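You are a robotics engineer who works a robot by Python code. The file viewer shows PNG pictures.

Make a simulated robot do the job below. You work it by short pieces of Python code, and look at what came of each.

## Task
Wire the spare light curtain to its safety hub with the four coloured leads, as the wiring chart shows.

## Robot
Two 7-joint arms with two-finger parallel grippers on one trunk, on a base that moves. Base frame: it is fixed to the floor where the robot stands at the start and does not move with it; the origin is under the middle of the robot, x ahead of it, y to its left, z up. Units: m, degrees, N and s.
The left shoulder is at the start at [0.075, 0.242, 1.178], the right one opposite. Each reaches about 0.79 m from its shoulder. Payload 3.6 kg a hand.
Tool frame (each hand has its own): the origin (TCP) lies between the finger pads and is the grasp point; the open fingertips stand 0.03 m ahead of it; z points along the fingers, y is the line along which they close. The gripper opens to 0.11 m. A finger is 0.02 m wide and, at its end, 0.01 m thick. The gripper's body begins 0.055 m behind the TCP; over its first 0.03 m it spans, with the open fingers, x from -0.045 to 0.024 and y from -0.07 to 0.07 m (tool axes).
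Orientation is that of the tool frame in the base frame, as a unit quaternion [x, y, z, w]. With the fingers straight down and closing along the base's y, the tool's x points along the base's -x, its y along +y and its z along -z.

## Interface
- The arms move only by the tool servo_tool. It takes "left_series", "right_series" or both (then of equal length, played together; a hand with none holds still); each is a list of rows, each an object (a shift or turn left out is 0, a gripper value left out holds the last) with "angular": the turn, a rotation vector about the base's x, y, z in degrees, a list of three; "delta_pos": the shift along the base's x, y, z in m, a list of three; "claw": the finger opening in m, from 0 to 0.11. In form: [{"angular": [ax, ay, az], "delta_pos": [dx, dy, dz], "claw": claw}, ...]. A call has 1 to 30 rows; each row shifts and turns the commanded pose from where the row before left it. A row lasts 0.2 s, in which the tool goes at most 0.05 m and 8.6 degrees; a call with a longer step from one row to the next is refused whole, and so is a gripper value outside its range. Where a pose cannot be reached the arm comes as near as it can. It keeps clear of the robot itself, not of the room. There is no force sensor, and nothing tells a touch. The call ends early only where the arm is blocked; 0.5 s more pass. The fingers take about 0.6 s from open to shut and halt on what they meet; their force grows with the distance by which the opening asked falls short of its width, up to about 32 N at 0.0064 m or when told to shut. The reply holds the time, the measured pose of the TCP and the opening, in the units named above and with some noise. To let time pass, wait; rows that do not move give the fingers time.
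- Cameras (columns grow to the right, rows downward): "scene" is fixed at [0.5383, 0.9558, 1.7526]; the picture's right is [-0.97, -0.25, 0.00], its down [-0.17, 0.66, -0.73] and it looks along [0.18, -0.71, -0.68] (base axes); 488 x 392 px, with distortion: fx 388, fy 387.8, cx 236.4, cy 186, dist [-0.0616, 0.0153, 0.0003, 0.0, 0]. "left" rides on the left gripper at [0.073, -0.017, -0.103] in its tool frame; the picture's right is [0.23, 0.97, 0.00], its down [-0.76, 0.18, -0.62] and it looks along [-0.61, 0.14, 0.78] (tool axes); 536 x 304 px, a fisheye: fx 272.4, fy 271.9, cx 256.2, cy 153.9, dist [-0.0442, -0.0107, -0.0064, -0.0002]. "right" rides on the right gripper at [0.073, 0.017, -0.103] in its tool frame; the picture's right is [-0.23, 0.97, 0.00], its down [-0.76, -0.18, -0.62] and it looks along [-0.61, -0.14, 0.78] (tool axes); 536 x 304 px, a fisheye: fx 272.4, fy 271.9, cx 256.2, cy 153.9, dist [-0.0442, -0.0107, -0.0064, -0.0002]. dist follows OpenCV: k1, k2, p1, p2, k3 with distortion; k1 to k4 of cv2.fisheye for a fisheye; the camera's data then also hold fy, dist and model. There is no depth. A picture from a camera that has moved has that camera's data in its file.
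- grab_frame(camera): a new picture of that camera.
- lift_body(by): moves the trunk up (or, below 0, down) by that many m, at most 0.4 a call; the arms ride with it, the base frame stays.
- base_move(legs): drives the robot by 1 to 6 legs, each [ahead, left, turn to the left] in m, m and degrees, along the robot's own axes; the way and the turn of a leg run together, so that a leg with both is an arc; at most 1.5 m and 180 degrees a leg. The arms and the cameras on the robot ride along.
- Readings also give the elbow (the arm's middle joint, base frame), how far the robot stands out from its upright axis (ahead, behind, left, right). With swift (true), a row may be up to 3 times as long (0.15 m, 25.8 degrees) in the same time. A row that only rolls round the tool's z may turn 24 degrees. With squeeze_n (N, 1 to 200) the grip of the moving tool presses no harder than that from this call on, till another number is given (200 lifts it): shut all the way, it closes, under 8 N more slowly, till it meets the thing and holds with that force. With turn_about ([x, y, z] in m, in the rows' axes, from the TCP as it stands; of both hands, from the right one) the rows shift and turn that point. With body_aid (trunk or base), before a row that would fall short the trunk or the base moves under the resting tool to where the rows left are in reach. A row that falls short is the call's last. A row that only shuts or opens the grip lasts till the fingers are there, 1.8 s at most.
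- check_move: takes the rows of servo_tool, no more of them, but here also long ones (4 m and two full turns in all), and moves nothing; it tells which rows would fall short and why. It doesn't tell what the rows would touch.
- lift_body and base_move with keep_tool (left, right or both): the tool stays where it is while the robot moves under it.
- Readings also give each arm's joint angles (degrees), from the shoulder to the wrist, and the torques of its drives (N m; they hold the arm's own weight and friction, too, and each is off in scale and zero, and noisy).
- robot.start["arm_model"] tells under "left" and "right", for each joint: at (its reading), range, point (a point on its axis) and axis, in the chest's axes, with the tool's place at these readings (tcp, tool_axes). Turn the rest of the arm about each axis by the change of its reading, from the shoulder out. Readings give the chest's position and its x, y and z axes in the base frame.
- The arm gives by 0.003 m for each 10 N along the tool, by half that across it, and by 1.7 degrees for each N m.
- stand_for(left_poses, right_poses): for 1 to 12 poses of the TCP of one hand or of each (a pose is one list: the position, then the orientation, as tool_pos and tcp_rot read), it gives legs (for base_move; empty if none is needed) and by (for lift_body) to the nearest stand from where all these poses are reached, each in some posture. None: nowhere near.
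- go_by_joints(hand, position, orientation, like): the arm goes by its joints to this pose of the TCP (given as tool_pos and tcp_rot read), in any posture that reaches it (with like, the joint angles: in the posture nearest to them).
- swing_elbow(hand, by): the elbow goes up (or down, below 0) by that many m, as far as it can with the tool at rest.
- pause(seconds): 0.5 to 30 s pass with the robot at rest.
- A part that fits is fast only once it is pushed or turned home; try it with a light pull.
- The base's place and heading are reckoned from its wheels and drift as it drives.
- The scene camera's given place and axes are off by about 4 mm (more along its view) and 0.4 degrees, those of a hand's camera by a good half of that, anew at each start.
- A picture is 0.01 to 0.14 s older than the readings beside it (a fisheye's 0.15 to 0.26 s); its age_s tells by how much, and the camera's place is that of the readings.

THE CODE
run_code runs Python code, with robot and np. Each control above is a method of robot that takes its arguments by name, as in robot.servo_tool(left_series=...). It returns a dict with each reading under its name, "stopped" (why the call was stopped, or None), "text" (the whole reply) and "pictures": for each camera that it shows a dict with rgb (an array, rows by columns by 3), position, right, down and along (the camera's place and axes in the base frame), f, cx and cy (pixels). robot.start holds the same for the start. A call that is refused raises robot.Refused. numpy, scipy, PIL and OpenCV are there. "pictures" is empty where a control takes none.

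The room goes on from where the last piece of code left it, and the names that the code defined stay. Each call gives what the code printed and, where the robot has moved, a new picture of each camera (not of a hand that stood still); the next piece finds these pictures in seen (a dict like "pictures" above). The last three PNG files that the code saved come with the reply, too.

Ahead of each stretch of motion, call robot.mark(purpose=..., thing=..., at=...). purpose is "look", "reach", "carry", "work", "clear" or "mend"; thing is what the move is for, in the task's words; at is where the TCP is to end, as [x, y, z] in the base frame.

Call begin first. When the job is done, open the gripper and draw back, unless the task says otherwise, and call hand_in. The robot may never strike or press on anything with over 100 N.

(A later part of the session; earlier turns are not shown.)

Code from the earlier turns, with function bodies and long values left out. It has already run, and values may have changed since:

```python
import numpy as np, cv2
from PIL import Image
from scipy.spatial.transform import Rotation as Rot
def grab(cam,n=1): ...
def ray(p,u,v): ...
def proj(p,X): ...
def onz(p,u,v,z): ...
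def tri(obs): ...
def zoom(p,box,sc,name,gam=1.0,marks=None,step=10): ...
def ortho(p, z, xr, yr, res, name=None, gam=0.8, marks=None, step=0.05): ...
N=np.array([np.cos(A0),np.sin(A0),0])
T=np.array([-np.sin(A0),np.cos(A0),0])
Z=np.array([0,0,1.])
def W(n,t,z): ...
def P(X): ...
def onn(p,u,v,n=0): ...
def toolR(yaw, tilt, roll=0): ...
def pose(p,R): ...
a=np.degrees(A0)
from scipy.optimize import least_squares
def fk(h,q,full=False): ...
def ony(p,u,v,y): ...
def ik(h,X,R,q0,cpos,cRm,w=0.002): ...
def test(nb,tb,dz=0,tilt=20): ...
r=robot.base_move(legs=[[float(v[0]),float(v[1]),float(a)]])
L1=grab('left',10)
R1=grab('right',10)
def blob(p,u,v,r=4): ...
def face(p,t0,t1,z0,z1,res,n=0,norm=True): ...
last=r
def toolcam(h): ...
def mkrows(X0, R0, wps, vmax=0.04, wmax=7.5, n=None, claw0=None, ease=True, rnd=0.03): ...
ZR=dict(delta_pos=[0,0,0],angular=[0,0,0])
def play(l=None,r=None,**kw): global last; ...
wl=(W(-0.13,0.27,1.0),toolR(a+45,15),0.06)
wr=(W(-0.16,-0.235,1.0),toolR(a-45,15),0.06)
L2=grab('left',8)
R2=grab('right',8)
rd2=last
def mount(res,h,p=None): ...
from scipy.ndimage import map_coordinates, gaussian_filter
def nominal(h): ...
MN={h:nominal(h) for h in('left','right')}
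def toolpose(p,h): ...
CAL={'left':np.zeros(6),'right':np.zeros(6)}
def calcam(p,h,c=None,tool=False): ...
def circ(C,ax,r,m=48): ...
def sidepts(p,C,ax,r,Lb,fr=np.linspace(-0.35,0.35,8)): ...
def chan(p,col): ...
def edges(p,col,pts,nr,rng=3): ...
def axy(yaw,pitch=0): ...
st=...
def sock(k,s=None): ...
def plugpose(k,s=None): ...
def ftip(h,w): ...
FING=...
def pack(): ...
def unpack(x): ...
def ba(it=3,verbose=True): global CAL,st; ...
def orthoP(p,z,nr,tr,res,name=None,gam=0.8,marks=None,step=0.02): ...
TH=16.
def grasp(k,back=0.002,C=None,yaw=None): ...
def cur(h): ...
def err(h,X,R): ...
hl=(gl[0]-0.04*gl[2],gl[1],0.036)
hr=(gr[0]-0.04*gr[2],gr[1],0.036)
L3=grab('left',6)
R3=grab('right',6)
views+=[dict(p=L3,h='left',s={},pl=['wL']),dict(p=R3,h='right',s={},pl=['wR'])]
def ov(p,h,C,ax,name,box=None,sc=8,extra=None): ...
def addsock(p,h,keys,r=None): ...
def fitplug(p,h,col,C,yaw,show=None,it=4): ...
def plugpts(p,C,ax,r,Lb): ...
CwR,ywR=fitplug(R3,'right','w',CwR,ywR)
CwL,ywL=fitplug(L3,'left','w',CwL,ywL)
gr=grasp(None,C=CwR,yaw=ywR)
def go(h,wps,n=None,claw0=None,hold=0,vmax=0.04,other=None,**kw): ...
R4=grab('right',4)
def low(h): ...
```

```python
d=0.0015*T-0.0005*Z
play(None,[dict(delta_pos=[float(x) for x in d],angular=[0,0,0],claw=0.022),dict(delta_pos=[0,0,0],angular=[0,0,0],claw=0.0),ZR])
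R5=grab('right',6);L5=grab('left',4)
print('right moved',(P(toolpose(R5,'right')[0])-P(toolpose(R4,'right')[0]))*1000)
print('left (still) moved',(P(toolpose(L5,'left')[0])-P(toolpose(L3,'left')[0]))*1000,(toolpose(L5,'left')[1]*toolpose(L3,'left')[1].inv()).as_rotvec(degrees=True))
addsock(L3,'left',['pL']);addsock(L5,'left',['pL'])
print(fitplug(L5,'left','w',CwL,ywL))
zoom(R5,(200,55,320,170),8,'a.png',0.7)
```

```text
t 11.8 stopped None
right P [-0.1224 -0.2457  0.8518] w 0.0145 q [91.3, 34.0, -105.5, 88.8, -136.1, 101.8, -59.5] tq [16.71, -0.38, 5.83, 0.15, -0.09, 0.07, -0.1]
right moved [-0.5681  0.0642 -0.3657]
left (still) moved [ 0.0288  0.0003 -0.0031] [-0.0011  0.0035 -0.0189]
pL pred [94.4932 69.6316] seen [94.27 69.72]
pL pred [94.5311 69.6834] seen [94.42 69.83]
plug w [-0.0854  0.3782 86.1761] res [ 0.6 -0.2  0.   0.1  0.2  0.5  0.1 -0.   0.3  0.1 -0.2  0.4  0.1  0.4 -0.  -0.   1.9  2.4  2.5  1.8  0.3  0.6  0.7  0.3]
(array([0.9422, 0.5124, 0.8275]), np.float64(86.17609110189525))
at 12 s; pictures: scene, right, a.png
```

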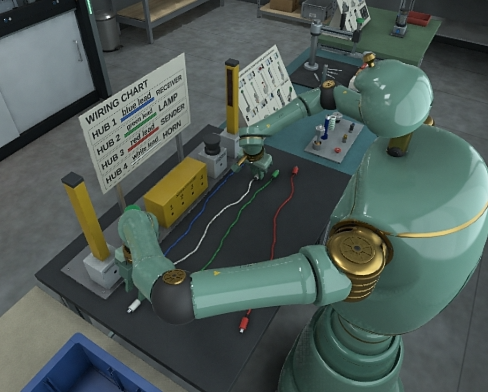

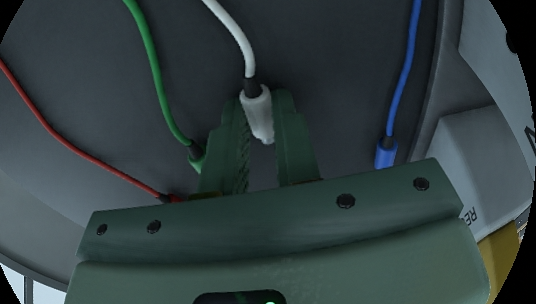

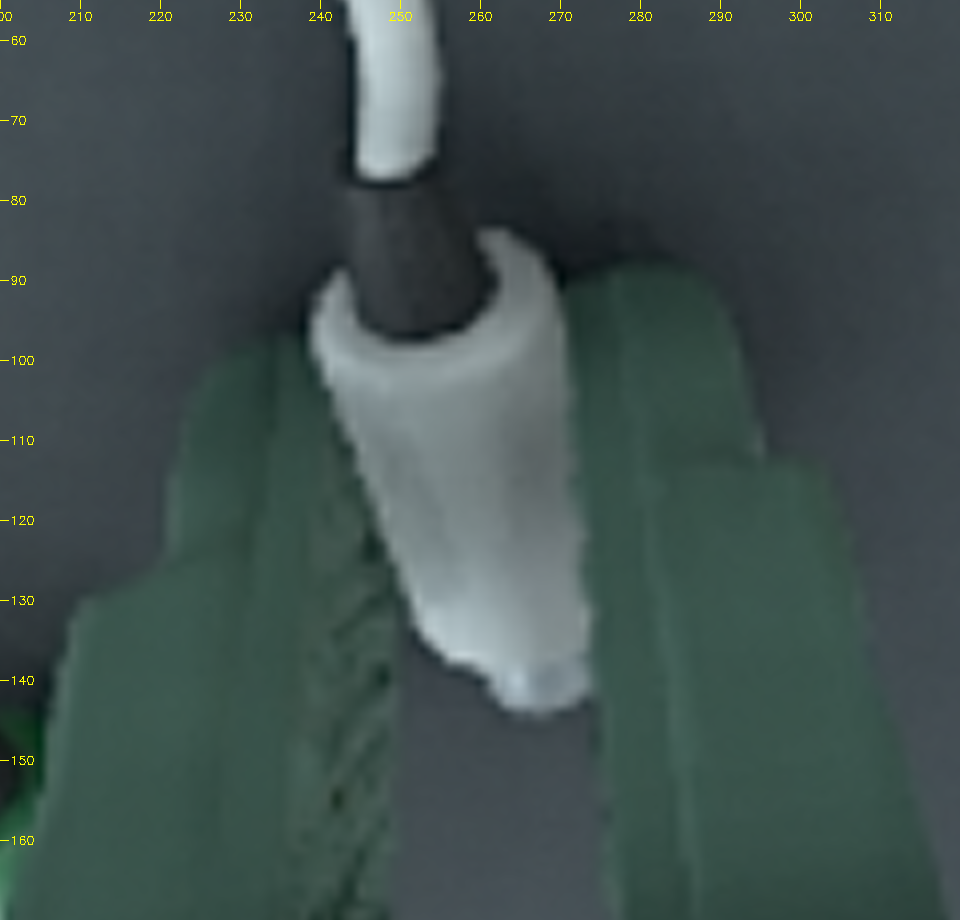

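```python
def shift(pa,pb,u,v,r=10):
    A=pa['rgb'].mean(2);B=pb['rgb'].mean(2);yy,xx=np.mgrid[v-r:v+r+1,u-r:u+r+1]
    ref=A[v-r:v+r+1,u-r:u+r+1]
    f=lambda x:(map_coordinates(B,[yy+x[1],xx+x[0]],order=3)*x[2]+x[3]-ref).ravel()
    return least_squares(f,[0,0,1,0]).x[:2]
q4,q5=calcam(R4,'right'),calcam(R5,'right')
for u,v in((388,140),(440,118),(187,138),(60,135),(465,30)):
    X=onz(q4,u,v,0.825);print((u,v),shift(R4,R5,u,v),proj(q5,X)-[u,v])
fitplug(R3,'right','b',plugpose('bR')[0],-91)
zoom(R5,(340,100,440,190),8,'a.png',0.7,proj(q5,plugpts(q5,*plugpose('bR'),0.008,0.032)[0]))
q3=calcam(R3,'right')
zoom(R3,(320,90,420,180),8,'b.png',0.7,proj(q3,plugpts(q3,*plugpose('bR'),0.008,0.032)[0]))
```

```text
(388, 140) [-0.1509  1.7781] [ 0.5506 -0.3205]
(440, 118) [-0.6412  1.8735] [ 0.2682 -0.6817]
(187, 138) [1.6256 3.0189] [0.5893 0.9188]
(60, 135) [-1.3242  1.299 ] [-0.0402  1.5745]
(465, 30) [-0.1461 -1.5955] [-0.1472 -0.7373]
plug b [ -0.0434  -0.3309 -90.2127] res [-0.1 -0.1  0.   0.   0.   0.1  0.2  0.1 -0.   0.2  0.1 -0.1 -0.1  0.   0.  -0.   0.6  0.8  1.1  1.   0.6  0.7  0.3  0.2]
at 12 s; pictures: a.png, b.png
```

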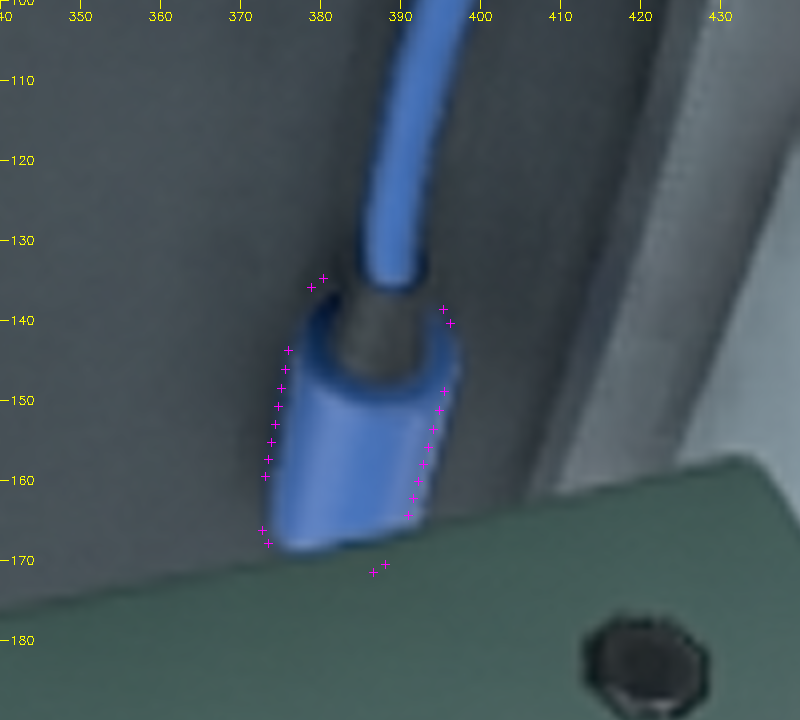

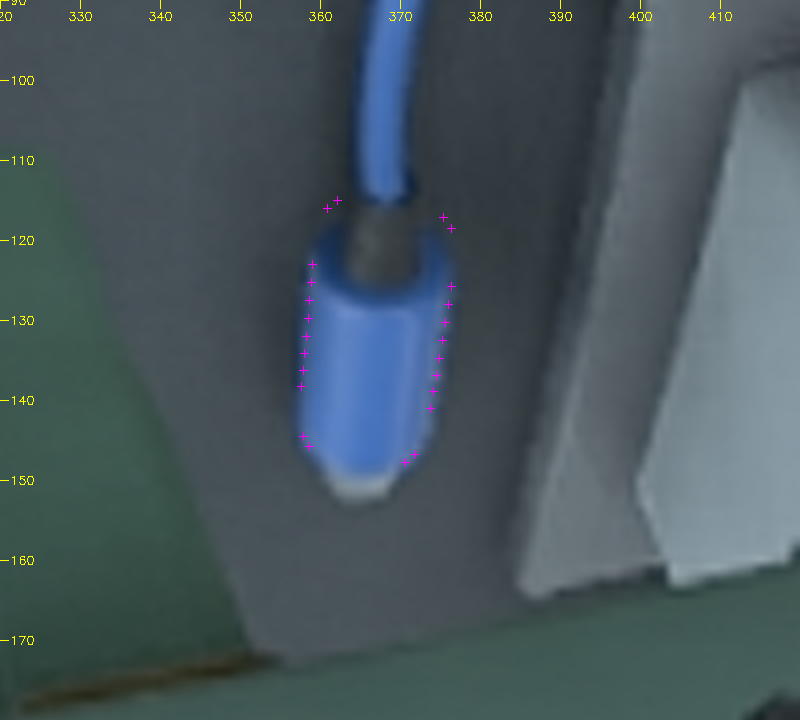

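```python
def plugpts(p,C,ax,r,Lb):
    pts,nr,v,s=sidepts(p,C,ax,r,Lb)
    for e in(1,-1):
        facing=(e*ax)@(C+e*Lb/2*ax-p['position'])<-0.3*np.linalg.norm(C-p['position'])
        for th in np.radians([-122,-112,112,122] if facing else [-60,-48,48,60]):
            o=(-v*np.cos(th)+s*np.sin(th))
            pts.append(C+e*Lb/2*ax+r*o);nr.append(e*ax*0.8+o*0.6)
    return np.array(pts),np.array(nr)
def vcam(v,c=None,e=None):
    h=v['h'];c=CAL[h] if c is None else c;e=v.get('e',np.zeros(6)) if e is None else e
    if 'X' not in v: v['X'],v['R']=toolpose(v['p'],h)
    X=v['X']+e[:3];R=Rot.from_rotvec(e[3:])*v['R']
    q=dict(v['p']);q['position']=X+R.apply(MN[h][0]+c[:3])
    q['right'],q['down'],q['along']=(R.as_matrix()@Rot.from_rotvec(c[3:]).as_matrix()@MN[h][1]).T
    return q
views.append(dict(p=R4,h='right',s={},pl=['wR']))
def ba(it=2,verbose=False):
    global CAL,st
    for _ in range(it):
        E=[]
        for v in views:
            q=vcam(v)
            for k in v['pl']:
                pts,nr=plugpts(q,*plugpose(k),st['r'],st['Lb']);E.append(edges(q,k[0],pts,nr,3))
        x0=pack();m=len(x0);x0=np.r_[x0,np.concatenate([v.get('e',np.zeros(6)) for v in views])]
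        def f(x,det=False):
            c,s=unpack(x[:m]);ev=x[m:].reshape(-1,6);res=[];i=0;D={}
            for j,v in enumerate(views):
                q=vcam(v,c[v['h']],ev[j]);res+=list(ev[j,:3]/v.get('sd',0.0008))+list(ev[j,3:]/0.0015)
                for k,uv in v['s'].items():
                    e=proj(q,sock(k,s))-uv;res+=list(e/0.15);D[(j,k)]=np.round(e,2)
                for k in v['pl']:
                    pts,nr=plugpts(q,*plugpose(k,s),s['r'],s['Lb']);e=((proj(q,pts)-E[i][0])*E[i][1]).sum(1);res+=list(e[:16]/0.6)+list(e[16:]/1.2);i+=1;D[(j,k)]=np.round([e[:8].mean(),e[8:16].mean(),e[16:20].mean(),e[20:].mean()],1)
            qq={h:calcam(R1,h,c[h],tool=True) for h in c}
            for j,(h,w,sy,sx,uv) in enumerate(FING):
                e=proj(qq[h],np.array([sx*s['fg'][0],sy*(w/2+s['fg'][1]),s['fg'][2]]))-uv;res+=list(e/0.4);D[('f',j)]=np.round(e,1)
            res.append((s['fg'][2]-0.03)/0.0005)
            for h in c: res+=list(c[h][:3]/0.002)+list(c[h][3:]/0.004)
            return D if det else np.array(res)
        sol=least_squares(f,x0,loss='soft_l1',f_scale=2,x_scale=0.001,max_nfev=12)
        CAL,st=unpack(sol.x[:m])
        for v,e in zip(views,sol.x[m:].reshape(-1,6)): v['e']=e
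    sd=np.sqrt(np.diag(np.linalg.inv(sol.jac.T@sol.jac)))
    for k,e in f(sol.x,True).items():
        if verbose or k[0]==len(views)-1 or (k[0]!='f' and np.abs(e[:2]).max()>0.35): print(k,e,end='; ')
    print()
    print(CAL);print({k:np.round(v,4) for k,v in st.items()});print('sd',sd[:20])
    for v in views: print(v['h'],np.round(v['e'][:3]*1000,1),np.round(np.degrees(v['e'][3:]),2))
ba(3,True)
def pinpts(C,ax,Lp=0.011,rp=0.0045):
    return np.vstack([circ(C+ax*(st['Lb']/2+Lp),ax,rp,12),circ(C+ax*st['Lb']/2,ax,st['r'],16),circ(C-ax*st['Lb']/2,ax,st['r'],16)])
ims=[]
for j,k in((3,'wR'),(3,'gR'),(2,'bL'),(4,'gL')):
    q=vcam(views[j]);c=proj(q,plugpose(k)[0]).astype(int)
    ims.append(zoom(q,(c[0]-27,c[1]-25,c[0]+27,c[1]+33),10,None,0.7,proj(q,pinpts(*plugpose(k)))))
Image.fromarray(np.vstack([np.hstack(ims[:2]),np.hstack(ims[2:])])).save('a.png')
```

```text
(0, 'h1') [-0.06 -0.07]; (0, 'lamp') [-0.01  0.02]; (0, 'pL') [0.05 0.03]; (0, 'pR') [-0.04 -0.05]; (0, 'horn') [-0.14 -0.02]; (0, 'bL') [ 0.1  0.   0.3 -0. ]; (0, 'wL') [ 0.   0.  -0.2 -0.5]; (0, 'gL') [ 0.1  0.   0.  -0.2]; (0, 'bR') [-0.   0.1  0.4  1.4]; (0, 'wR') [-0.  -0.  -0.2  1.2]; (0, 'gR') [ 0.1 -0.1  0.5  1. ]; (0, 'rR') [ 0.  -0.2  0.5  1.2]; (1, 'pR') [-0.07  0.08]; (1, 'horn') [ 0.03 -0.04]; (1, 'h4') [ 0.05 -0.01]; (1, 'h3') [0.01 0.05]; (1, 'h2') [0. 0.]; (1, 'h1') [0.09 0.05]; (1, 'pL') [ 0.05 -0.06]; (1, 'bL') [0.1 0.1 0.3 1. ]; (1, 'wL') [-0.   0.1 -0.   1.4]; (1, 'gL') [0.  0.  0.2 1.1]; (1, 'wR') [-0.1  0.1 -0.1 -0.3]; (1, 'gR') [0.1 0.1 0.3 0.5]; (1, 'rR') [0.1 0.  0.4 0.6]; (2, 'lamp') [ 0.03 -0.02]; (2, 'bL') [0.1 0.1 0.3 0.2]; (2, 'wL') [-0.1 -0.1  0.2  0.3]; (2, 'gL') [0.1 0.1 0.2 0.8]; (3, 'pR') [ 0.03 -0.05]; (3, 'horn') [-0.   -0.01]; (3, 'h4') [0.   0.05]; (3, 'bR') [0.3 0.1 0.2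 0.6]; (3, 'wR') [-0.1 -0.1 -1.2 -1.3]; (3, 'gR') [0.  0.1 0.2 0.2]; (3, 'rR') [-0.  0.  0. -0.]; (4, 'pL') [-0.02 -0.02]; (4, 'wL') [ 0.  -0.  -0.3 -0.5]; (4, 'gL') [ 0.1  0.1 -0.  -0.4]; (5, 'horn') [ 0.   -0.01]; (5, 'wR') [-0.1 -0.2 -0.4  0. ]; (5, 'bR') [ 0.1  0.1  0.3 -0.3]; (6, 'wR') [-0.2 -0.2 -0.  -0.6]; ('f', 0) [-0.3  0.1]; ('f', 1) [ 0.1 -0. ]; ('f', 2) [ 0.3 -0.1]; ('f', 3) [-0.2  0.8]; ('f', 4) [ 0.2 -0.3]; ('f', 5) [-0.1 -0.2]; ('f', 6) [-0.1  0. ]; ('f', 7) [ 0.  -0.2]; ('f', 8) [ 0.1 -0.4]; ('f', 9) [0.1 0.6]; ('f', 10) [ 0.  -0.1]; ('f', 11) [0.1 0.3]; ('f', 12) [-0.  -0.2]; ('f', 13) [-0.2  0. ]; 
{'left': array([ 0.0001,  0.0004,  0.0006, -0.    , -0.0022,  0.0036]), 'right': array([ 0.0009, -0.0013, -0.0018,  0.0031, -0.0029, -0.0017])}
{'zc': np.float64(0.8283), 'r': np.float64(0.0079), 'Lb': np.float64(0.0279), 'zs': np.float64(0.8692), 'n0': np.float64(0.0013), 'sl': np.float64(0.0128), 'ts': array([ 0.3407,  0.2054,  0.0863,  0.0322, -0.0218, -0.076 , -0.1951, -0.3303]), 'fg': array([0.0098, 0.001 , 0.0301]), 'pl': array([[ -0.0347,   0.3034,  88.891 ],
       [ -0.0859,   0.3767,  86.0641],
       [ -0.1584,   0.3416,  88.8794],
       [ -0.0438,  -0.328 , -90.7447],
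       [ -0.1236,  -0.2523, -93.2455],
       [ -0.1729,  -0.29  , -91.3498],
       [ -0.2279,  -0.3436, -78.0908]])}
sd [0.0004 0.0003 0.0006 0.0017 0.002  0.0015 0.0004 0.0003 0.0006 0.0017 0.0018 0.0014 0.0008 0.     0.0003 0.001  0.0008 0.0013 0.0008 0.0006]
left [-0.2 -0.1  0.2] [-0.03  0.    0.08]
right [0.2 0.4 0.3] [-0.02 -0.03  0.01]
left [ 0.5 -0.7 -0.2] [-0.01 -0.02 -0.03]
right [0.  0.7 0. ] [ 0.04  0.   -0.  ]
left [-0.4  0.2  0.4] [ 0.01  0.02 -0.03]
right [ 0.9  0.4 -0.9] [-0.01 -0.01 -0.  ]
right [-1.  -1.   0.1] [-0.  0. -0.]
at 12 s; pictures: a.png
```

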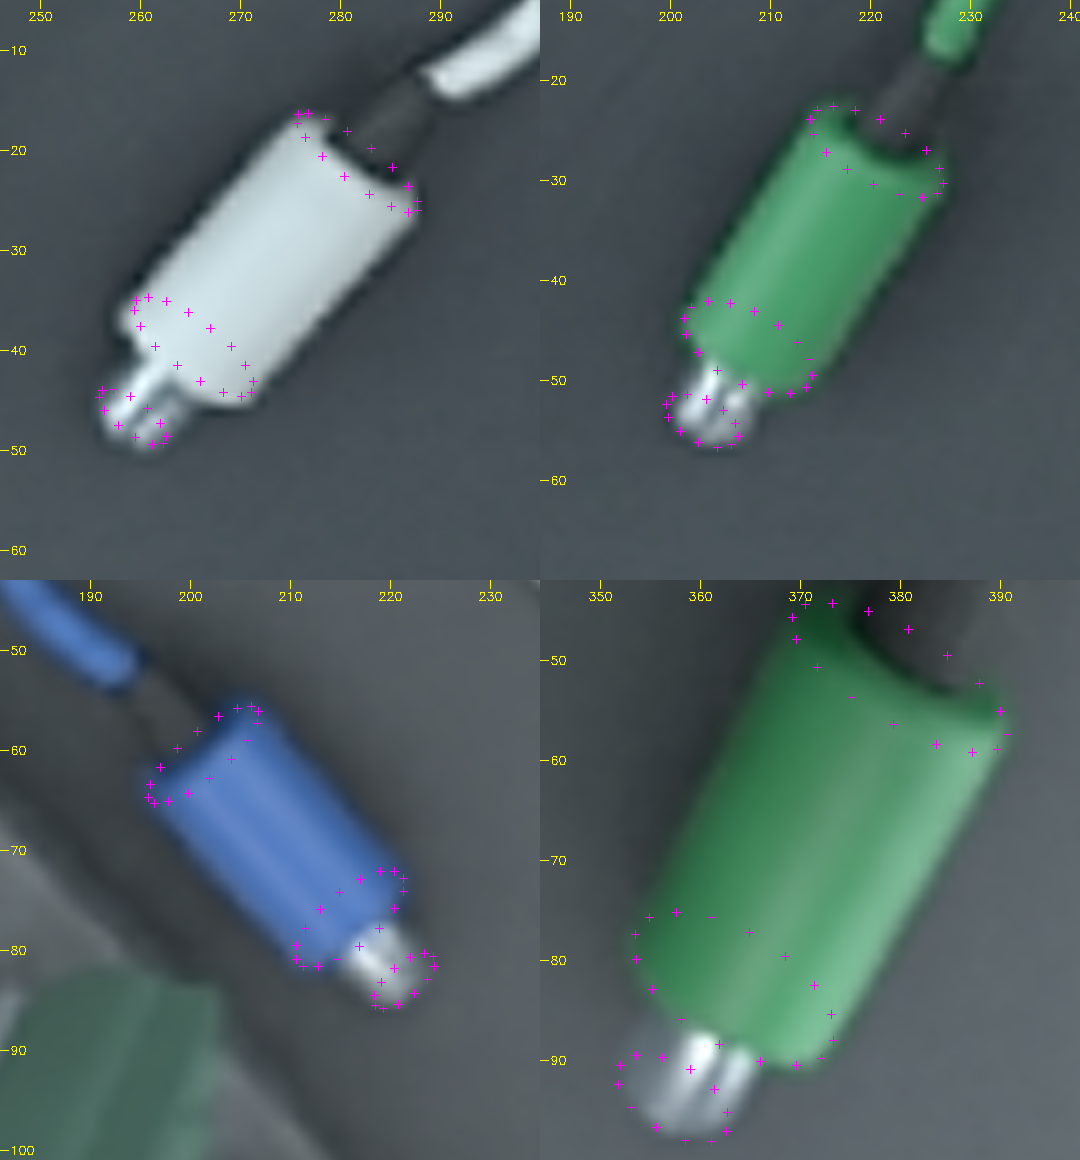

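```python
LT=0.0255 # body centre to pin tip
def vpose(v): return v['X']+v['e'][:3],Rot.from_rotvec(v['e'][3:])*v['R']
X4,Q4=vpose(views[6]);X5=X4+d
Ct=Q4.inv().apply(plugpose('wR')[0]-X5);At=Q4.inv().apply(plugpose('wR')[1]);print(Ct,At)
def axt(pitch,yaw=0): 
    p,y=np.radians(pitch),np.radians(yaw);return np.array([-np.cos(p)*np.cos(y),np.sin(y),np.sin(p)*np.cos(y)])
def inhand(p,h,col,C0,p0=TH,show='a.png',sdz=0.0007,sdp=1.5):
    q=calcam(p,h,tool=True);x=np.r_[C0[0],0,C0[2],p0*0.001,0];x0=x.copy()
    near=1 if h=='right' else -1
    def g(x):
        ax=axt(x[3]*1000,x[4]*1000);pts,nr=plugpts(q,x[:3],ax,0.0079,0.0279)
        return pts,nr
    pts,nr=g(x);keep=np.array([(pt[1]*near<0) or i>=20 for i,pt in enumerate(pts)])
    for _ in range(4):
        pts,nr=g(x);E=edges(q,col,pts[keep],nr[keep],2.5)
        wgt=np.r_[np.full(16,0.4),np.full(4,0.5),np.full(4,0.8)][keep]
        sol=least_squares(lambda x:np.r_[((proj(q,g(x)[0][keep])-E[0])*E[1]).sum(1)/wgt,(x-x0)/[0.003,0.0004,sdz,sdp*0.001,0.0005]],x,loss='soft_l1',x_scale=0.001);x=sol.x
    ax=axt(x[3]*1000,x[4]*1000)
    print('in hand',np.round(x*1000,2),'res',np.round(sol.fun[:-5]*wgt,1))
    if show: zoom(p,(205,60,315,165),9,show,0.7,proj(q,np.vstack([g(x)[0][keep],circ(x[:3]+ax*(LT-0.001),ax,0.0045,16)])))
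    return x[:3],ax
HR=inhand(R5,'right','w',Ct)
```

```text
[-0.0003 -0.      0.0254] [-0.9594  0.0103  0.2818]
in hand [ 0.33  0.06 25.39 15.31 -0.17] res [-0.   0.   0.3  0.1  0.3 -0.4 -0.1 -0.1  0.  -0.1 -0.3 -0.1  0.1 -0.1]
at 12 s; pictures: a.png
```

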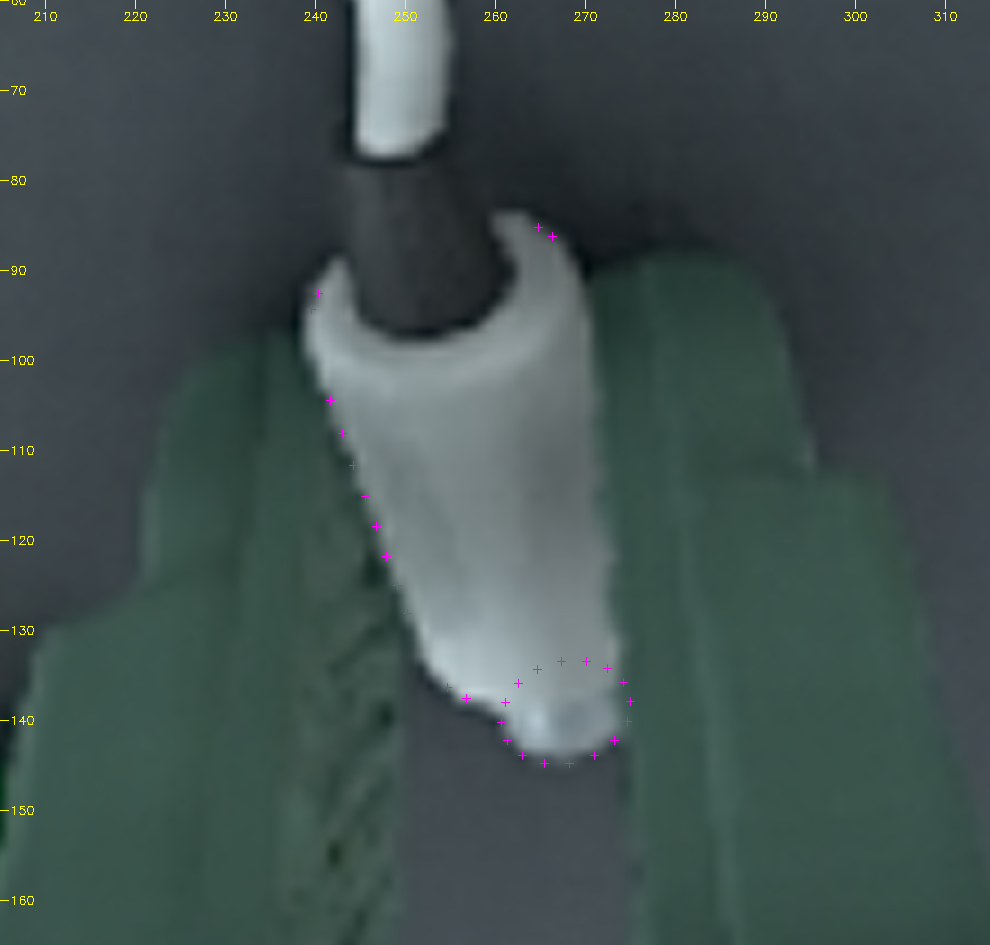

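```python
CMD={'right':(X5,Q4),'left':vpose(views[4])}
CL={'right':0.0,'left':0.036}
def rowsfor(h,wps,n=None,vmax=0.04,wmax=7.5,hold=0):
    return mkrows(*CMD[h],wps,n=n,claw0=CL[h],vmax=vmax,wmax=wmax)+[ZR]*hold
def run(l=None,r=None,check=True,**kw):
    if check:
        ll,rr=l,r
        if l is not None and r is not None:
            m=max(len(l),len(r));ll=l+[ZR]*(m-len(l));rr=r+[ZR]*(m-len(r))
        t=robot.check_move(**{k:v for k,v in(('left_series',ll),('right_series',rr)) if v is not None})['text']
        if 'every row is in reach' not in t: print(t);raise RuntimeError('not in reach')
    play(l,r,**kw)
    for h,rows in(('left',l),('right',r)):
        if rows is None: continue
        X,R=CMD[h]
        for x in rows:
            X=X+np.array(x['delta_pos']);R=Rot.from_rotvec(x['angular'],degrees=True)*R
            if 'claw' in x: CL[h]=x['claw']
        CMD[h]=(X,R);err(h,X,R)
    if last['stopped']: print(last['text'])
def pyaw(): return -np.degrees(np.arctan(st['sl']))
def inspose(k,H,gap,dt=0,dz=0):
    # tool pose with the pin tip 'gap' in front of socket k
    ax=axy(pyaw());pitch=np.degrees(np.arctan2(H[1][2],-H[1][0]))
    R=toolR(a+pyaw(),pitch)
    return sock(k)-gap*ax+dt*T+dz*Z-R.apply(H[0]+LT*H[1]),R
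pre=inspose('horn',HR,0.014)
X,R=CMD['right']
mid=(X+0.03*Z+0.006*T+0.004*N,Rot.from_euler('z',10,degrees=True)*R)
pre0=inspose('horn',HR,0.03)
robot.mark(purpose='carry',thing="white lead's plug to the HORN socket",at=[float(x) for x in pre[0]])
run(None,rowsfor('right',[mid,(pre0[0],Rot.from_euler('z',-8,degrees=True)*pre0[1]),pre],vmax=0.025,hold=0))
R6=grab('right',6)
HR2=inhand(R6,'right','w',HR[0],show='a.png')
o=addsock(R6,'right',['horn'])
```

```text
t 16.0 stopped None
right P [-0.0475 -0.1948  0.8938] w 0.0145 q [99.2, 32.3, -109.3, 85.3, -121.7, 73.2, -142.2] tq [18.19, 0.17, 6.15, -0.55, -0.26, -0.07, -0.05]
right err mm [-1.3 -0.5 -0.8] deg [0.45 0.17 0.04]
in hand [ 0.31  0.12 25.36 15.32 -0.17] res [-0.1 -0.   0.3  0.1  0.3 -0.4  0.1 -0.4 -0.  -0.1 -0.1  0.2 -0.1 -0.3]
horn pred [272.9911 155.1476] seen [273.81 155.42]
at 16 s; pictures: scene, right, a.png
```

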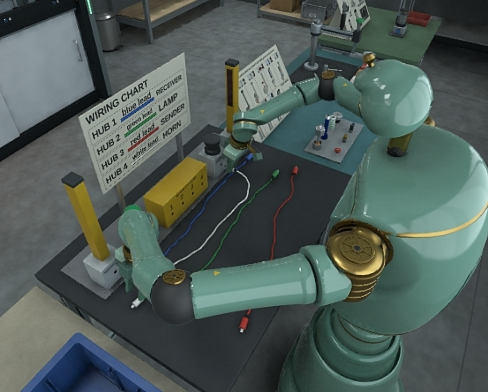

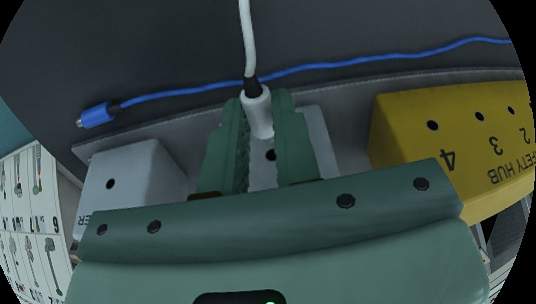

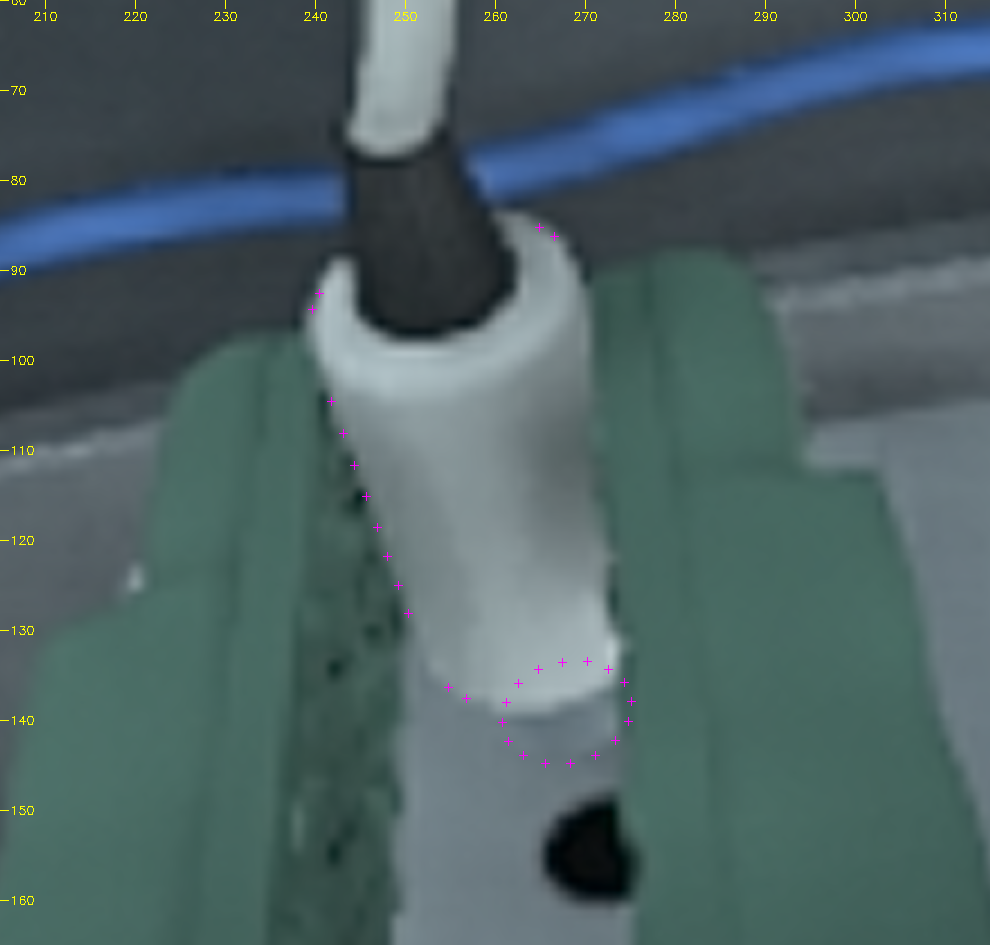

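```python
def rimfit(q,k,angs,rs=None,show=None):
    S=sock(k);ax=axy(pyaw());tt=np.cross(Z,ax);an=np.radians(angs)
    o=np.outer(np.cos(an),tt)+np.outer(np.sin(an),Z);x=np.array([0,0,rs or 0.0047])
    qq=dict(q);qq['rgb']=-q['rgb']
    g=lambda x:S+x[0]*tt+x[1]*Z+x[2]*o
    for i in range(4):
        E=edges(qq,'w',g(x),o,4 if i==0 else 2)
        sol=least_squares(lambda x:np.r_[((proj(q,g(x))-E[0])*E[1]).sum(1)/0.2,(x[2]-(rs or 0.0047))/(0.00005 if rs else 0.002)],x,loss='soft_l1',x_scale=0.001);x=sol.x
    uv=proj(q,S+x[0]*tt+x[1]*Z);print(k,'rim dt,dz,r mm',np.round(x*1000,2),'uv',np.round(uv,2),'rms',round(float(np.std(sol.fun[:-1]*0.2)),2))
    return tuple(uv)
q6=calcam(R6,'right')
full=np.arange(0,360,20)
for k in('pR','h4','h3','h2'): rimfit(q6,k,full)
rimfit(q3,'horn',full)
print(addsock(R6,'right',['pR','h4','h3','h2']))
```

```text
pR rim dt,dz,r mm [-1.34 -0.93  4.92] uv [109.86 183.37] rms 0.14
h4 rim dt,dz,r mm [ 0.95 -0.58  4.8 ] uv [432.1  124.85] rms 0.15
h3 rim dt,dz,r mm [ 1.46 -0.53  4.86] uv [479.04 115.91] rms 0.16
h2 rim dt,dz,r mm [ 1.87 -0.34  4.71] uv [510.56 109.93] rms 0.1
horn rim dt,dz,r mm [-0.37  0.74  5.  ] uv [462.91  26.56] rms 0.14
pR pred [110.7544 184.1281] seen [109.94 183.38]
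h4 pred [431.4506 125.6213] seen [432.06 124.92]
h3 pred [478.2973 116.5908] seen [478.99 115.97]
h2 pred [509.8555 110.3724] seen [510.59 109.95]
{'pR': (109.9352569464161, 183.37819504446782), 'h4': (432.0565920460105, 124.9186303681441), 'h3': (478.9857792616808, 115.9708513507769), 'h2': (510.59015108463484, 109.94748943452672)}
at 16 s; pictures: none, as the robot has not moved
```

```python
def addview(p,h,k,others,angs=None):
    # first pose from the free sockets, then the half hidden target's rim
    v=dict(p=p,h=h,s={},pl=[]);v['e']=np.zeros(6);q=vcam(v)
    for o in others: v['s'][o]=rimfit(q,o,full,0.0049)
    if k:
        if angs is None: angs=np.arange(100,275,12) if h=='right' else np.arange(-95,85,12)
        v['s'][k]=rimfit(q,k,angs,0.0049)
    views.append(v);return v
def offset(v,k,H):
    X,R=vpose(v);q=vcam(v)
    S=sock(k);ax=axy(pyaw())
    d=ray(q,*v['s'][k]);S2=q['position']+d*((S-q['position'])@d)
    tip=X+R.apply(H[0]+LT*H[1]);e=S2-tip;A=R.apply(H[1])
    out=np.array([e@ax,e@np.cross(Z,ax),e[2]])
    print('socket - tip: gap,t,z mm',np.round(out*1000,2),'plug yaw,pitch err',round(np.degrees(A@np.cross(Z,ax)),2),round(np.degrees(A[2]),2),'pose-CMD',np.round((P(X)-P(CMD[v['h']][0]))*1000,1))
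    return out
v6=addview(R6,'right','horn',['pR','h4','h3','h2'])
ba(2)
HR=inhand(R6,'right','w',Q4.inv().apply(plugpose('wR')[0]-vpose(views[6])[0]-d),show=None)
off=offset(v6,'horn',HR)
```

```text
pR rim dt,dz,r mm [-1.34 -0.93  4.91] uv [109.86 183.37] rms 0.13
h4 rim dt,dz,r mm [ 0.96 -0.58  4.84] uv [432.11 124.84] rms 0.15
h3 rim dt,dz,r mm [ 1.46 -0.53  4.88] uv [479.04 115.91] rms 0.16
h2 rim dt,dz,r mm [ 1.9  -0.35  4.81] uv [510.57 109.91] rms 0.1
horn rim dt,dz,r mm [-0.27 -0.74  4.89] uv [272.48 154.33] rms 0.13
(7, 'pR') [-0.01  0.01]; (7, 'h4') [-0.03  0.02]; (7, 'h3') [0.   0.04]; (7, 'h2') [-0.02 -0.05]; (7, 'horn') [ 0.04 -0.  ]; 
{'left': array([-0.    ,  0.0005,  0.0007,  0.0001, -0.0017,  0.0037]), 'right': array([ 0.0008, -0.0013, -0.0017,  0.0036, -0.0022, -0.0016])}
{'zc': np.float64(0.8281), 'r': np.float64(0.0079), 'Lb': np.float64(0.0278), 'zs': np.float64(0.8693), 'n0': np.float64(0.0008), 'sl': np.float64(0.0132), 'ts': array([ 0.3405,  0.2052,  0.0862,  0.0322, -0.0218, -0.0759, -0.1951, -0.33  ]), 'fg': array([0.0098, 0.0009, 0.0301]), 'pl': array([[ -0.0348,   0.3031,  88.9014],
       [ -0.086 ,   0.3771,  86.0169],
       [ -0.1585,   0.3416,  88.8766],
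       [ -0.0441,  -0.3281, -90.7806],
       [ -0.1238,  -0.2524, -93.2305],
       [ -0.1732,  -0.29  , -91.3705],
       [ -0.2282,  -0.3437, -78.0781]])}
sd [0.0004 0.0003 0.0006 0.0016 0.002  0.0014 0.0004 0.0003 0.0006 0.0014 0.0017 0.0013 0.0008 0.     0.0003 0.0008 0.0006 0.0012 0.0007 0.0005]
left [-0.2 -0.2  0.2] [-0.02 -0.    0.07]
right [0.2 0.5 0.5] [ 0.01 -0.05 -0.01]
left [ 0.4 -0.9 -0.4] [-0.03 -0.01 -0.02]
right [-0.2  0.9  0.2] [0.05 0.   0.  ]
left [-0.5  0.2  0.3] [ 0.02  0.02 -0.03]
right [ 0.6  0.4 -0.9] [-0.01 -0.01 -0.  ]
right [-1.3 -0.9  0. ] [-0.  0. -0.]
right [ 0.8 -0.1 -0. ] [-0.05  0.01 -0.  ]
in hand [ 0.22  0.11 25.52 15.35 -0.17] res [-0.1  0.   0.2  0.1  0.3 -0.4  0.1 -0.5 -0.  -0.1 -0.1  0.2 -0.1 -0.3]
socket - tip: gap,t,z mm [13.93  0.15  1.2 ] plug yaw,pitch err -0.11 -0.34 pose-CMD [-0.5 -0.4 -0.8]
at 16 s; pictures: none, as the robot has not moved
```

```python
AX=axy(pyaw());TT=np.cross(Z,AX)
def lin(steps):
    return [dict(delta_pos=[float(x) for x in s[0]*AX+s[1]*TT+s[2]*Z],angular=[0,0,0]) for s in steps]
def pnp(p,h,keys):
    v=dict(p=p,h=h,s={},pl=[],e=np.zeros(6));q=vcam(v)
    import io,contextlib
    with contextlib.redirect_stdout(io.StringIO()):
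        for o in keys: v['s'][o]=rimfit(q,o,full,0.0049)
    f=lambda e:np.r_[np.concatenate([(proj(vcam(v,None,e),sock(k))-uv)/0.1 for k,uv in v['s'].items()]),e[:3]/0.0008,e[3:]/0.0007]
    sol=least_squares(f,np.zeros(6),x_scale=0.001);v['e']=sol.x
    print('pnp e',np.round(sol.x[:3]*1000,1),np.round(np.degrees(sol.x[3:]),2),'res',np.round(sol.fun[:-6]*0.1,2))
    return v
def state(h,k,keys,H,col='w',show='a.png'):
    p=grab(h,5);v=pnp(p,h,keys);X,R=vpose(v)
    H2=inhand(p,h,col,H[0],p0=np.degrees(np.arcsin(H[1][2])),show=None)
    for nm,hh in(('old seat',H),('new seat',H2)):
        e=sock(k)-X-R.apply(hh[0]+LT*hh[1]);print(nm,'socket - tip mm',np.round(np.array([e@AX,e@TT,e[2]])*1000,2))
    e=X-CMD[h][0];print('pose-CMD mm',np.round(np.array([e@AX,e@TT,e[2]])*1000,2),np.round((R*CMD[h][1].inv()).as_rotvec(degrees=True),2))
    if show: zoom(p,(205,60,315,165),9,show,0.7,proj(vcam(v),circ(sock(k),AX,0.0049,12)))
    return v,H2
robot.mark(purpose='work',thing="white lead's plug into the HORN socket",at=[float(x) for x in inspose('horn',HR,-0.0105)[0]])
run(None,lin([(0.005,off[1],off[2]),(0.005,0,0),(0.003,0,0),(0.0025,0,0),(0.0025,0,0)]))
v7,H2=state('right','horn',['pR','h4','h3','h2'],HR)
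```

```text
t 17.5 stopped None
right P [-0.0317 -0.1935  0.8944] w 0.0145 q [98.7, 30.1, -108.8, 80.0, -119.6, 73.0, -145.7] tq [18.49, 0.51, 6.29, -1.17, -0.47, -0.49, -0.1]
right err mm [-2.5  0.   0.3] deg [0.44 0.27 0.03]
pnp e [ 0.2 -0.3 -0.7] [ 0.02 -0.   -0.02] res [-0.01 -0.04  0.03  0.03 -0.04  0.01 -0.   -0.01]
in hand [ 0.2   0.11 25.5  14.78 -0.11] res [-0.1 -0.1  0.2  0.1  0.3 -0.5  0.2 -0.3 -0.1  0.  -0.   0.1 -0.  -0.2]
old seat socket - tip mm [-2.26 -0.07 -0.3 ]
new seat socket - tip mm [-2.27 -0.1  -0.58]
pose-CMD mm [-2.26 -0.26 -0.43] [0.45 0.27 0.01]
at 17 s; pictures: scene, right, a.png
```

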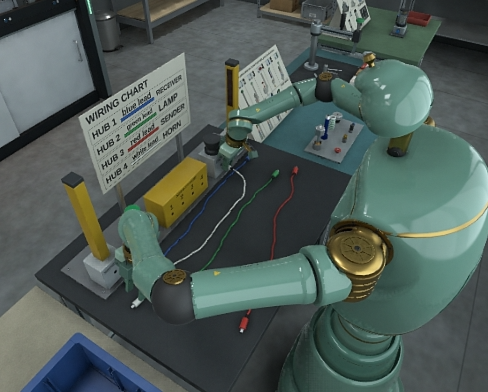

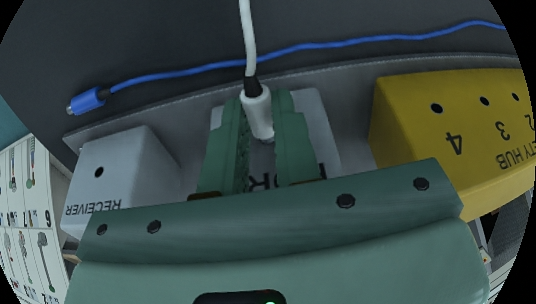

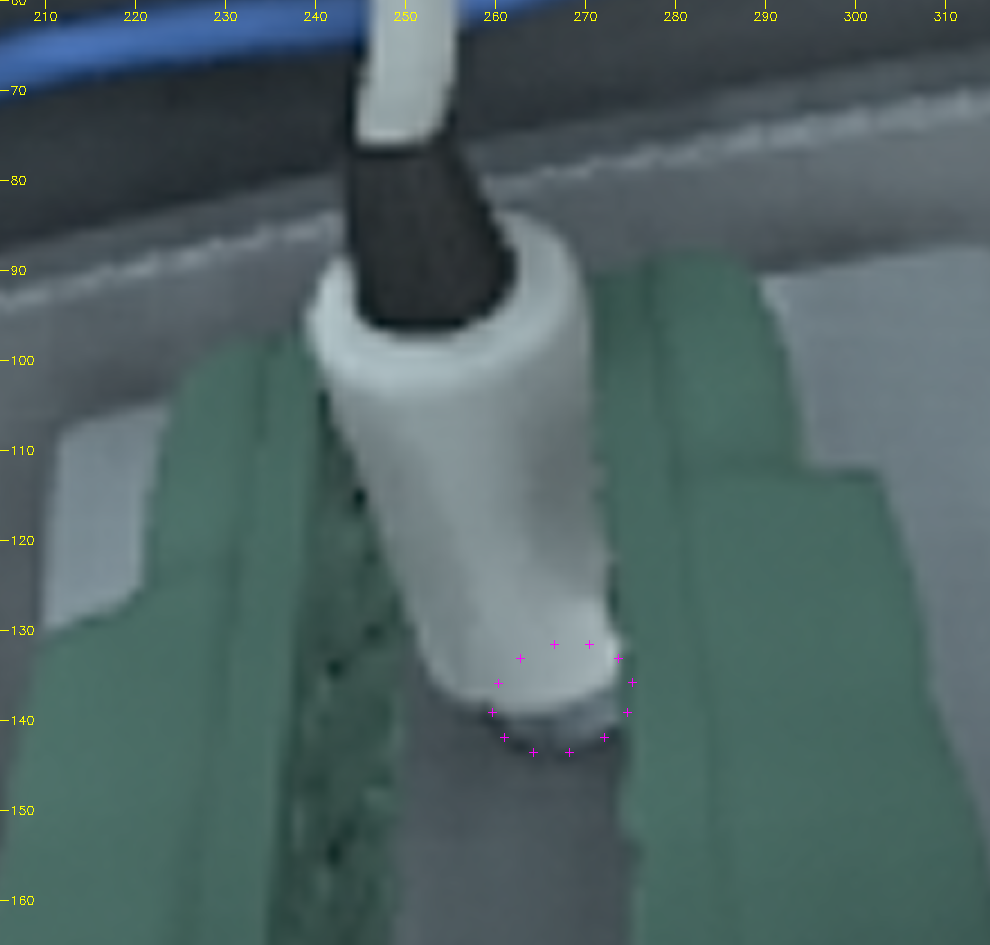

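```python
def wrench(h,res,ref):
    q=np.array(res[h+'_joint angles']);X,Rt,pts,axs=fk(h,q,True);cRn=np.array(res['chest axes']).T
    tip=X+Rt@[0,0,0.025]
    J=np.array([np.cross(axs[i],tip-pts[i]) for i in range(7)])@cRn.T
    dt=np.array(res[h+'_joint torques'])-np.array(ref);w=1/np.array([0.6,0.5,0.3,0.3,0.12,0.12,0.08])
    F=np.linalg.lstsq(J*w[:,None],dt*w,rcond=None)[0]
    print('force by hand (n,t,z) N',np.round([F@AX,F@TT,F[2]],1),'res',np.round(dt-J@F,2))
tq0=[18.19,0.17,6.15,-0.55,-0.26,-0.07,-0.05]
wrench('right',last,tq0)
run(None,lin([(0.002,0,0)]*3),check=False)
wrench('right',last,tq0)
v8,H2=state('right','horn',['pR','h4','h3','h2'],HR)
```

```text
force by hand (n,t,z) N [ 2.5  0.3 -1. ] res [ 0.06  0.36 -0.01 -0.09  0.09 -0.05 -0.05]
t 18.5 stopped None
right P [-0.0282 -0.1946  0.8949] w 0.0145 q [98.6, 29.4, -108.7, 78.4, -118.9, 73.2, -147.0] tq [21.3, 1.11, 7.03, -3.09, -1.35, -1.38, -0.09]
right err mm [-3.5 -0.2 -0. ] deg [0.4  0.57 0.14]
force by hand (n,t,z) N [ 8.4 -0.4 -0.2] res [ 0.62  0.25 -0.23 -0.26  0.18 -0.09 -0.04]
pnp e [-1.1  0.5 -0.2] [ 0.1  -0.03 -0.1 ] res [-0.04 -0.13 -0.   -0.01  0.09  0.1  -0.08  0.03]
in hand [ 0.2   0.15 25.49 14.86  0.02] res [-0.1 -0.   0.2  0.   0.2 -0.5  0.   0.1 -0.2  0.  -0.1  0.  -0.  -0.3]
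old seat socket - tip mm [-5.74 -0.18 -0.34]
new seat socket - tip mm [-5.75 -0.3  -0.6 ]
pose-CMD mm [-4.67 -0.16 -0.24] [0.49 0.54 0.04]
at 19 s; pictures: scene, right, a.png
```

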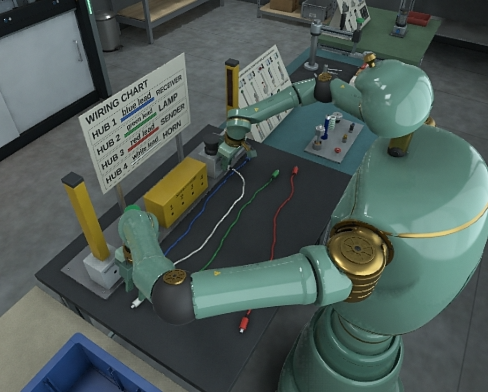

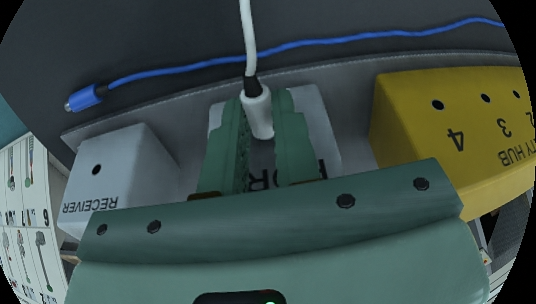

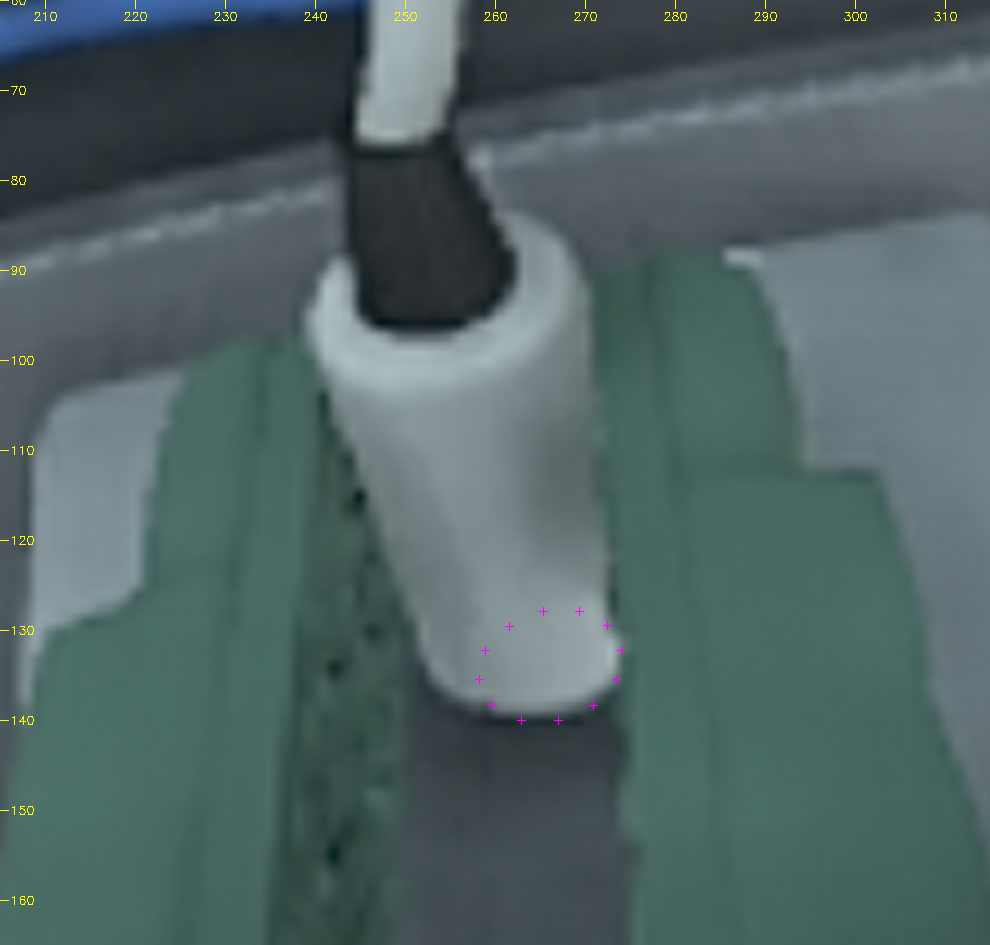

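```python
run(None,lin([(0.002,0,0)]*4),check=False)
wrench('right',last,tq0)
v9,H2=state('right','horn',['pR','h4','h3','h2'],HR)
```

```text
t 19.5 stopped None
right P [-0.0236 -0.1959  0.8951] w 0.0145 q [98.3, 28.8, -108.6, 77.1, -118.9, 72.6, -147.2] tq [24.14, 1.23, 8.79, -5.65, -2.52, -2.69, -0.12]
right err mm [-9.1 -0.4 -0.1] deg [0.26 0.08 0.2 ]
force by hand (n,t,z) N [16.9 -0.1  0.8] res [ 0.31 -0.02 -0.07 -0.66  0.25 -0.05 -0.07]
pnp e [-0.4  0.3 -0.4] [-0.    0.   -0.09] res [-0.06 -0.05  0.16  0.03 -0.06  0.   -0.18  0.03]
in hand [ 0.2   0.12 25.52 14.79 -0.11] res [-0.1 -0.   0.2  0.1  0.4 -0.2 -0.  -0.2 -0.1  0.  -0.1  0.   0.  -0.2]
old seat socket - tip mm [-9.09  0.01 -0.34]
new seat socket - tip mm [-9.1  -0.02 -0.6 ]
pose-CMD mm [-9.53 -0.35 -0.52] [0.25 0.09 0.12]
at 20 s; pictures: scene, right, a.png
```

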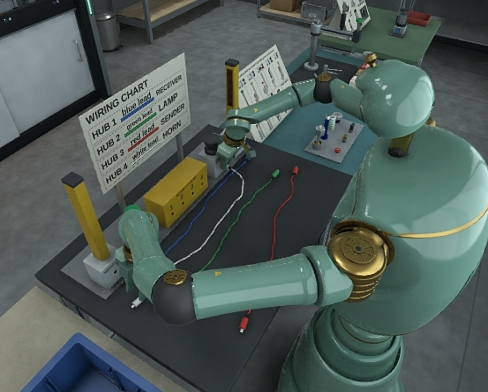

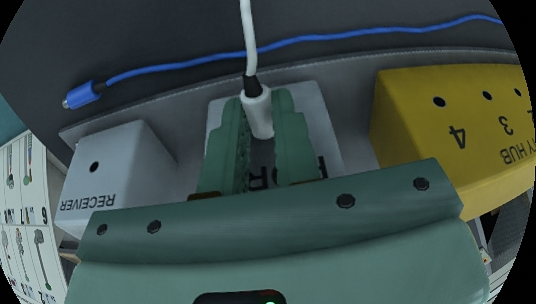

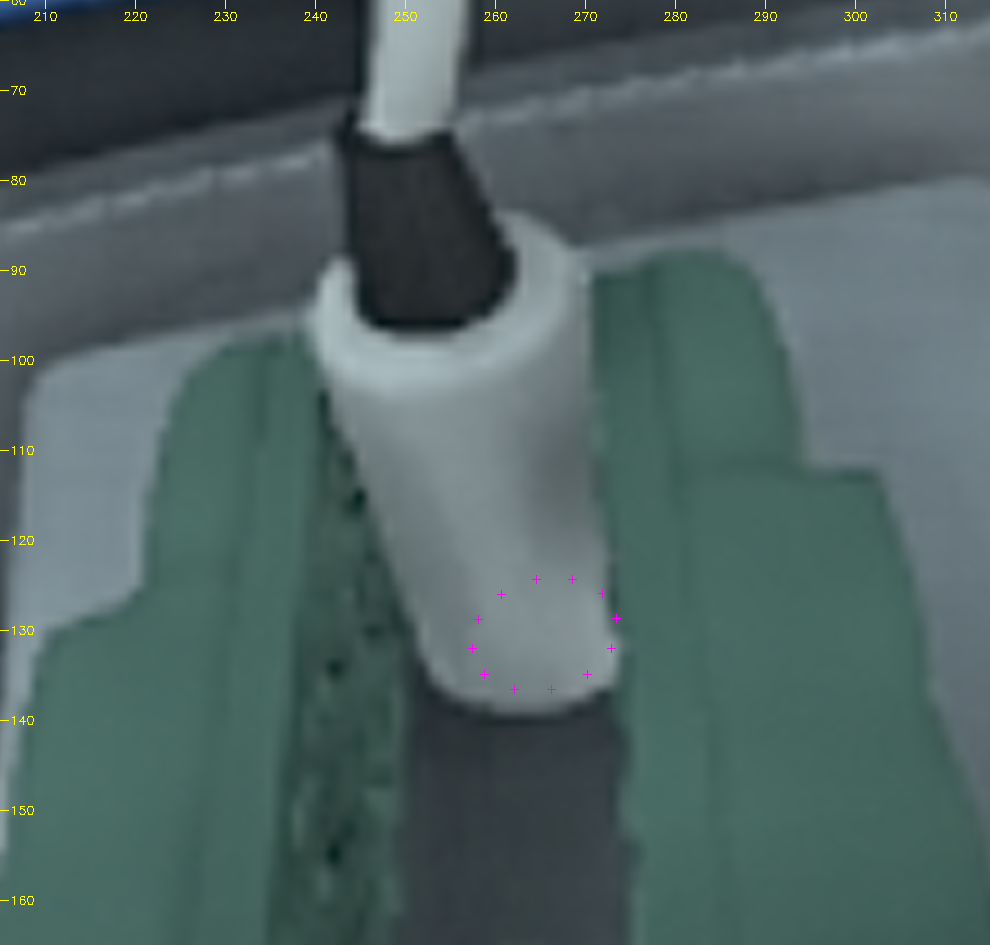

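```python
run(None,lin([(0.002,0,0),(0.002,0,0),(0.001,0,0)]),check=False)
wrench('right',last,tq0)
v10,H2=state('right','horn',['pR','h4','h3','h2'],HR)
```

```text
t 20.4 stopped None
right P [-0.022  -0.1949  0.893 ] w 0.0145 q [98.1, 28.8, -108.6, 77.1, -119.5, 71.8, -146.6] tq [27.08, 1.1, 10.67, -9.29, -3.55, -4.05, -0.15]
right err mm [-12.7  -0.2  -0.8] deg [-0.07 -0.81  0.19]
force by hand (n,t,z) N [26.2  0.1  1.5] res [ 0.03 -0.62  0.18 -1.93  0.57 -0.01 -0.1 ]
pnp e [-0.   0.1 -0.1] [ 0.01 -0.   -0.05] res [-0.03 -0.05  0.08  0.06 -0.03  0.01 -0.08 -0.02]
in hand [ 0.26  0.12 25.47 14.62 -0.18] res [-0.1 -0.   0.2  0.1  0.3 -0.2 -0.2 -0.1 -0.1 -0.   0.   0.4 -0.3 -0.3]
old seat socket - tip mm [-11.28  -0.08  -0.43]
new seat socket - tip mm [-11.22  -0.08  -0.8 ]
pose-CMD mm [-12.75  -0.26  -0.96] [-0.06 -0.82  0.14]
at 20 s; pictures: scene, a.png
```

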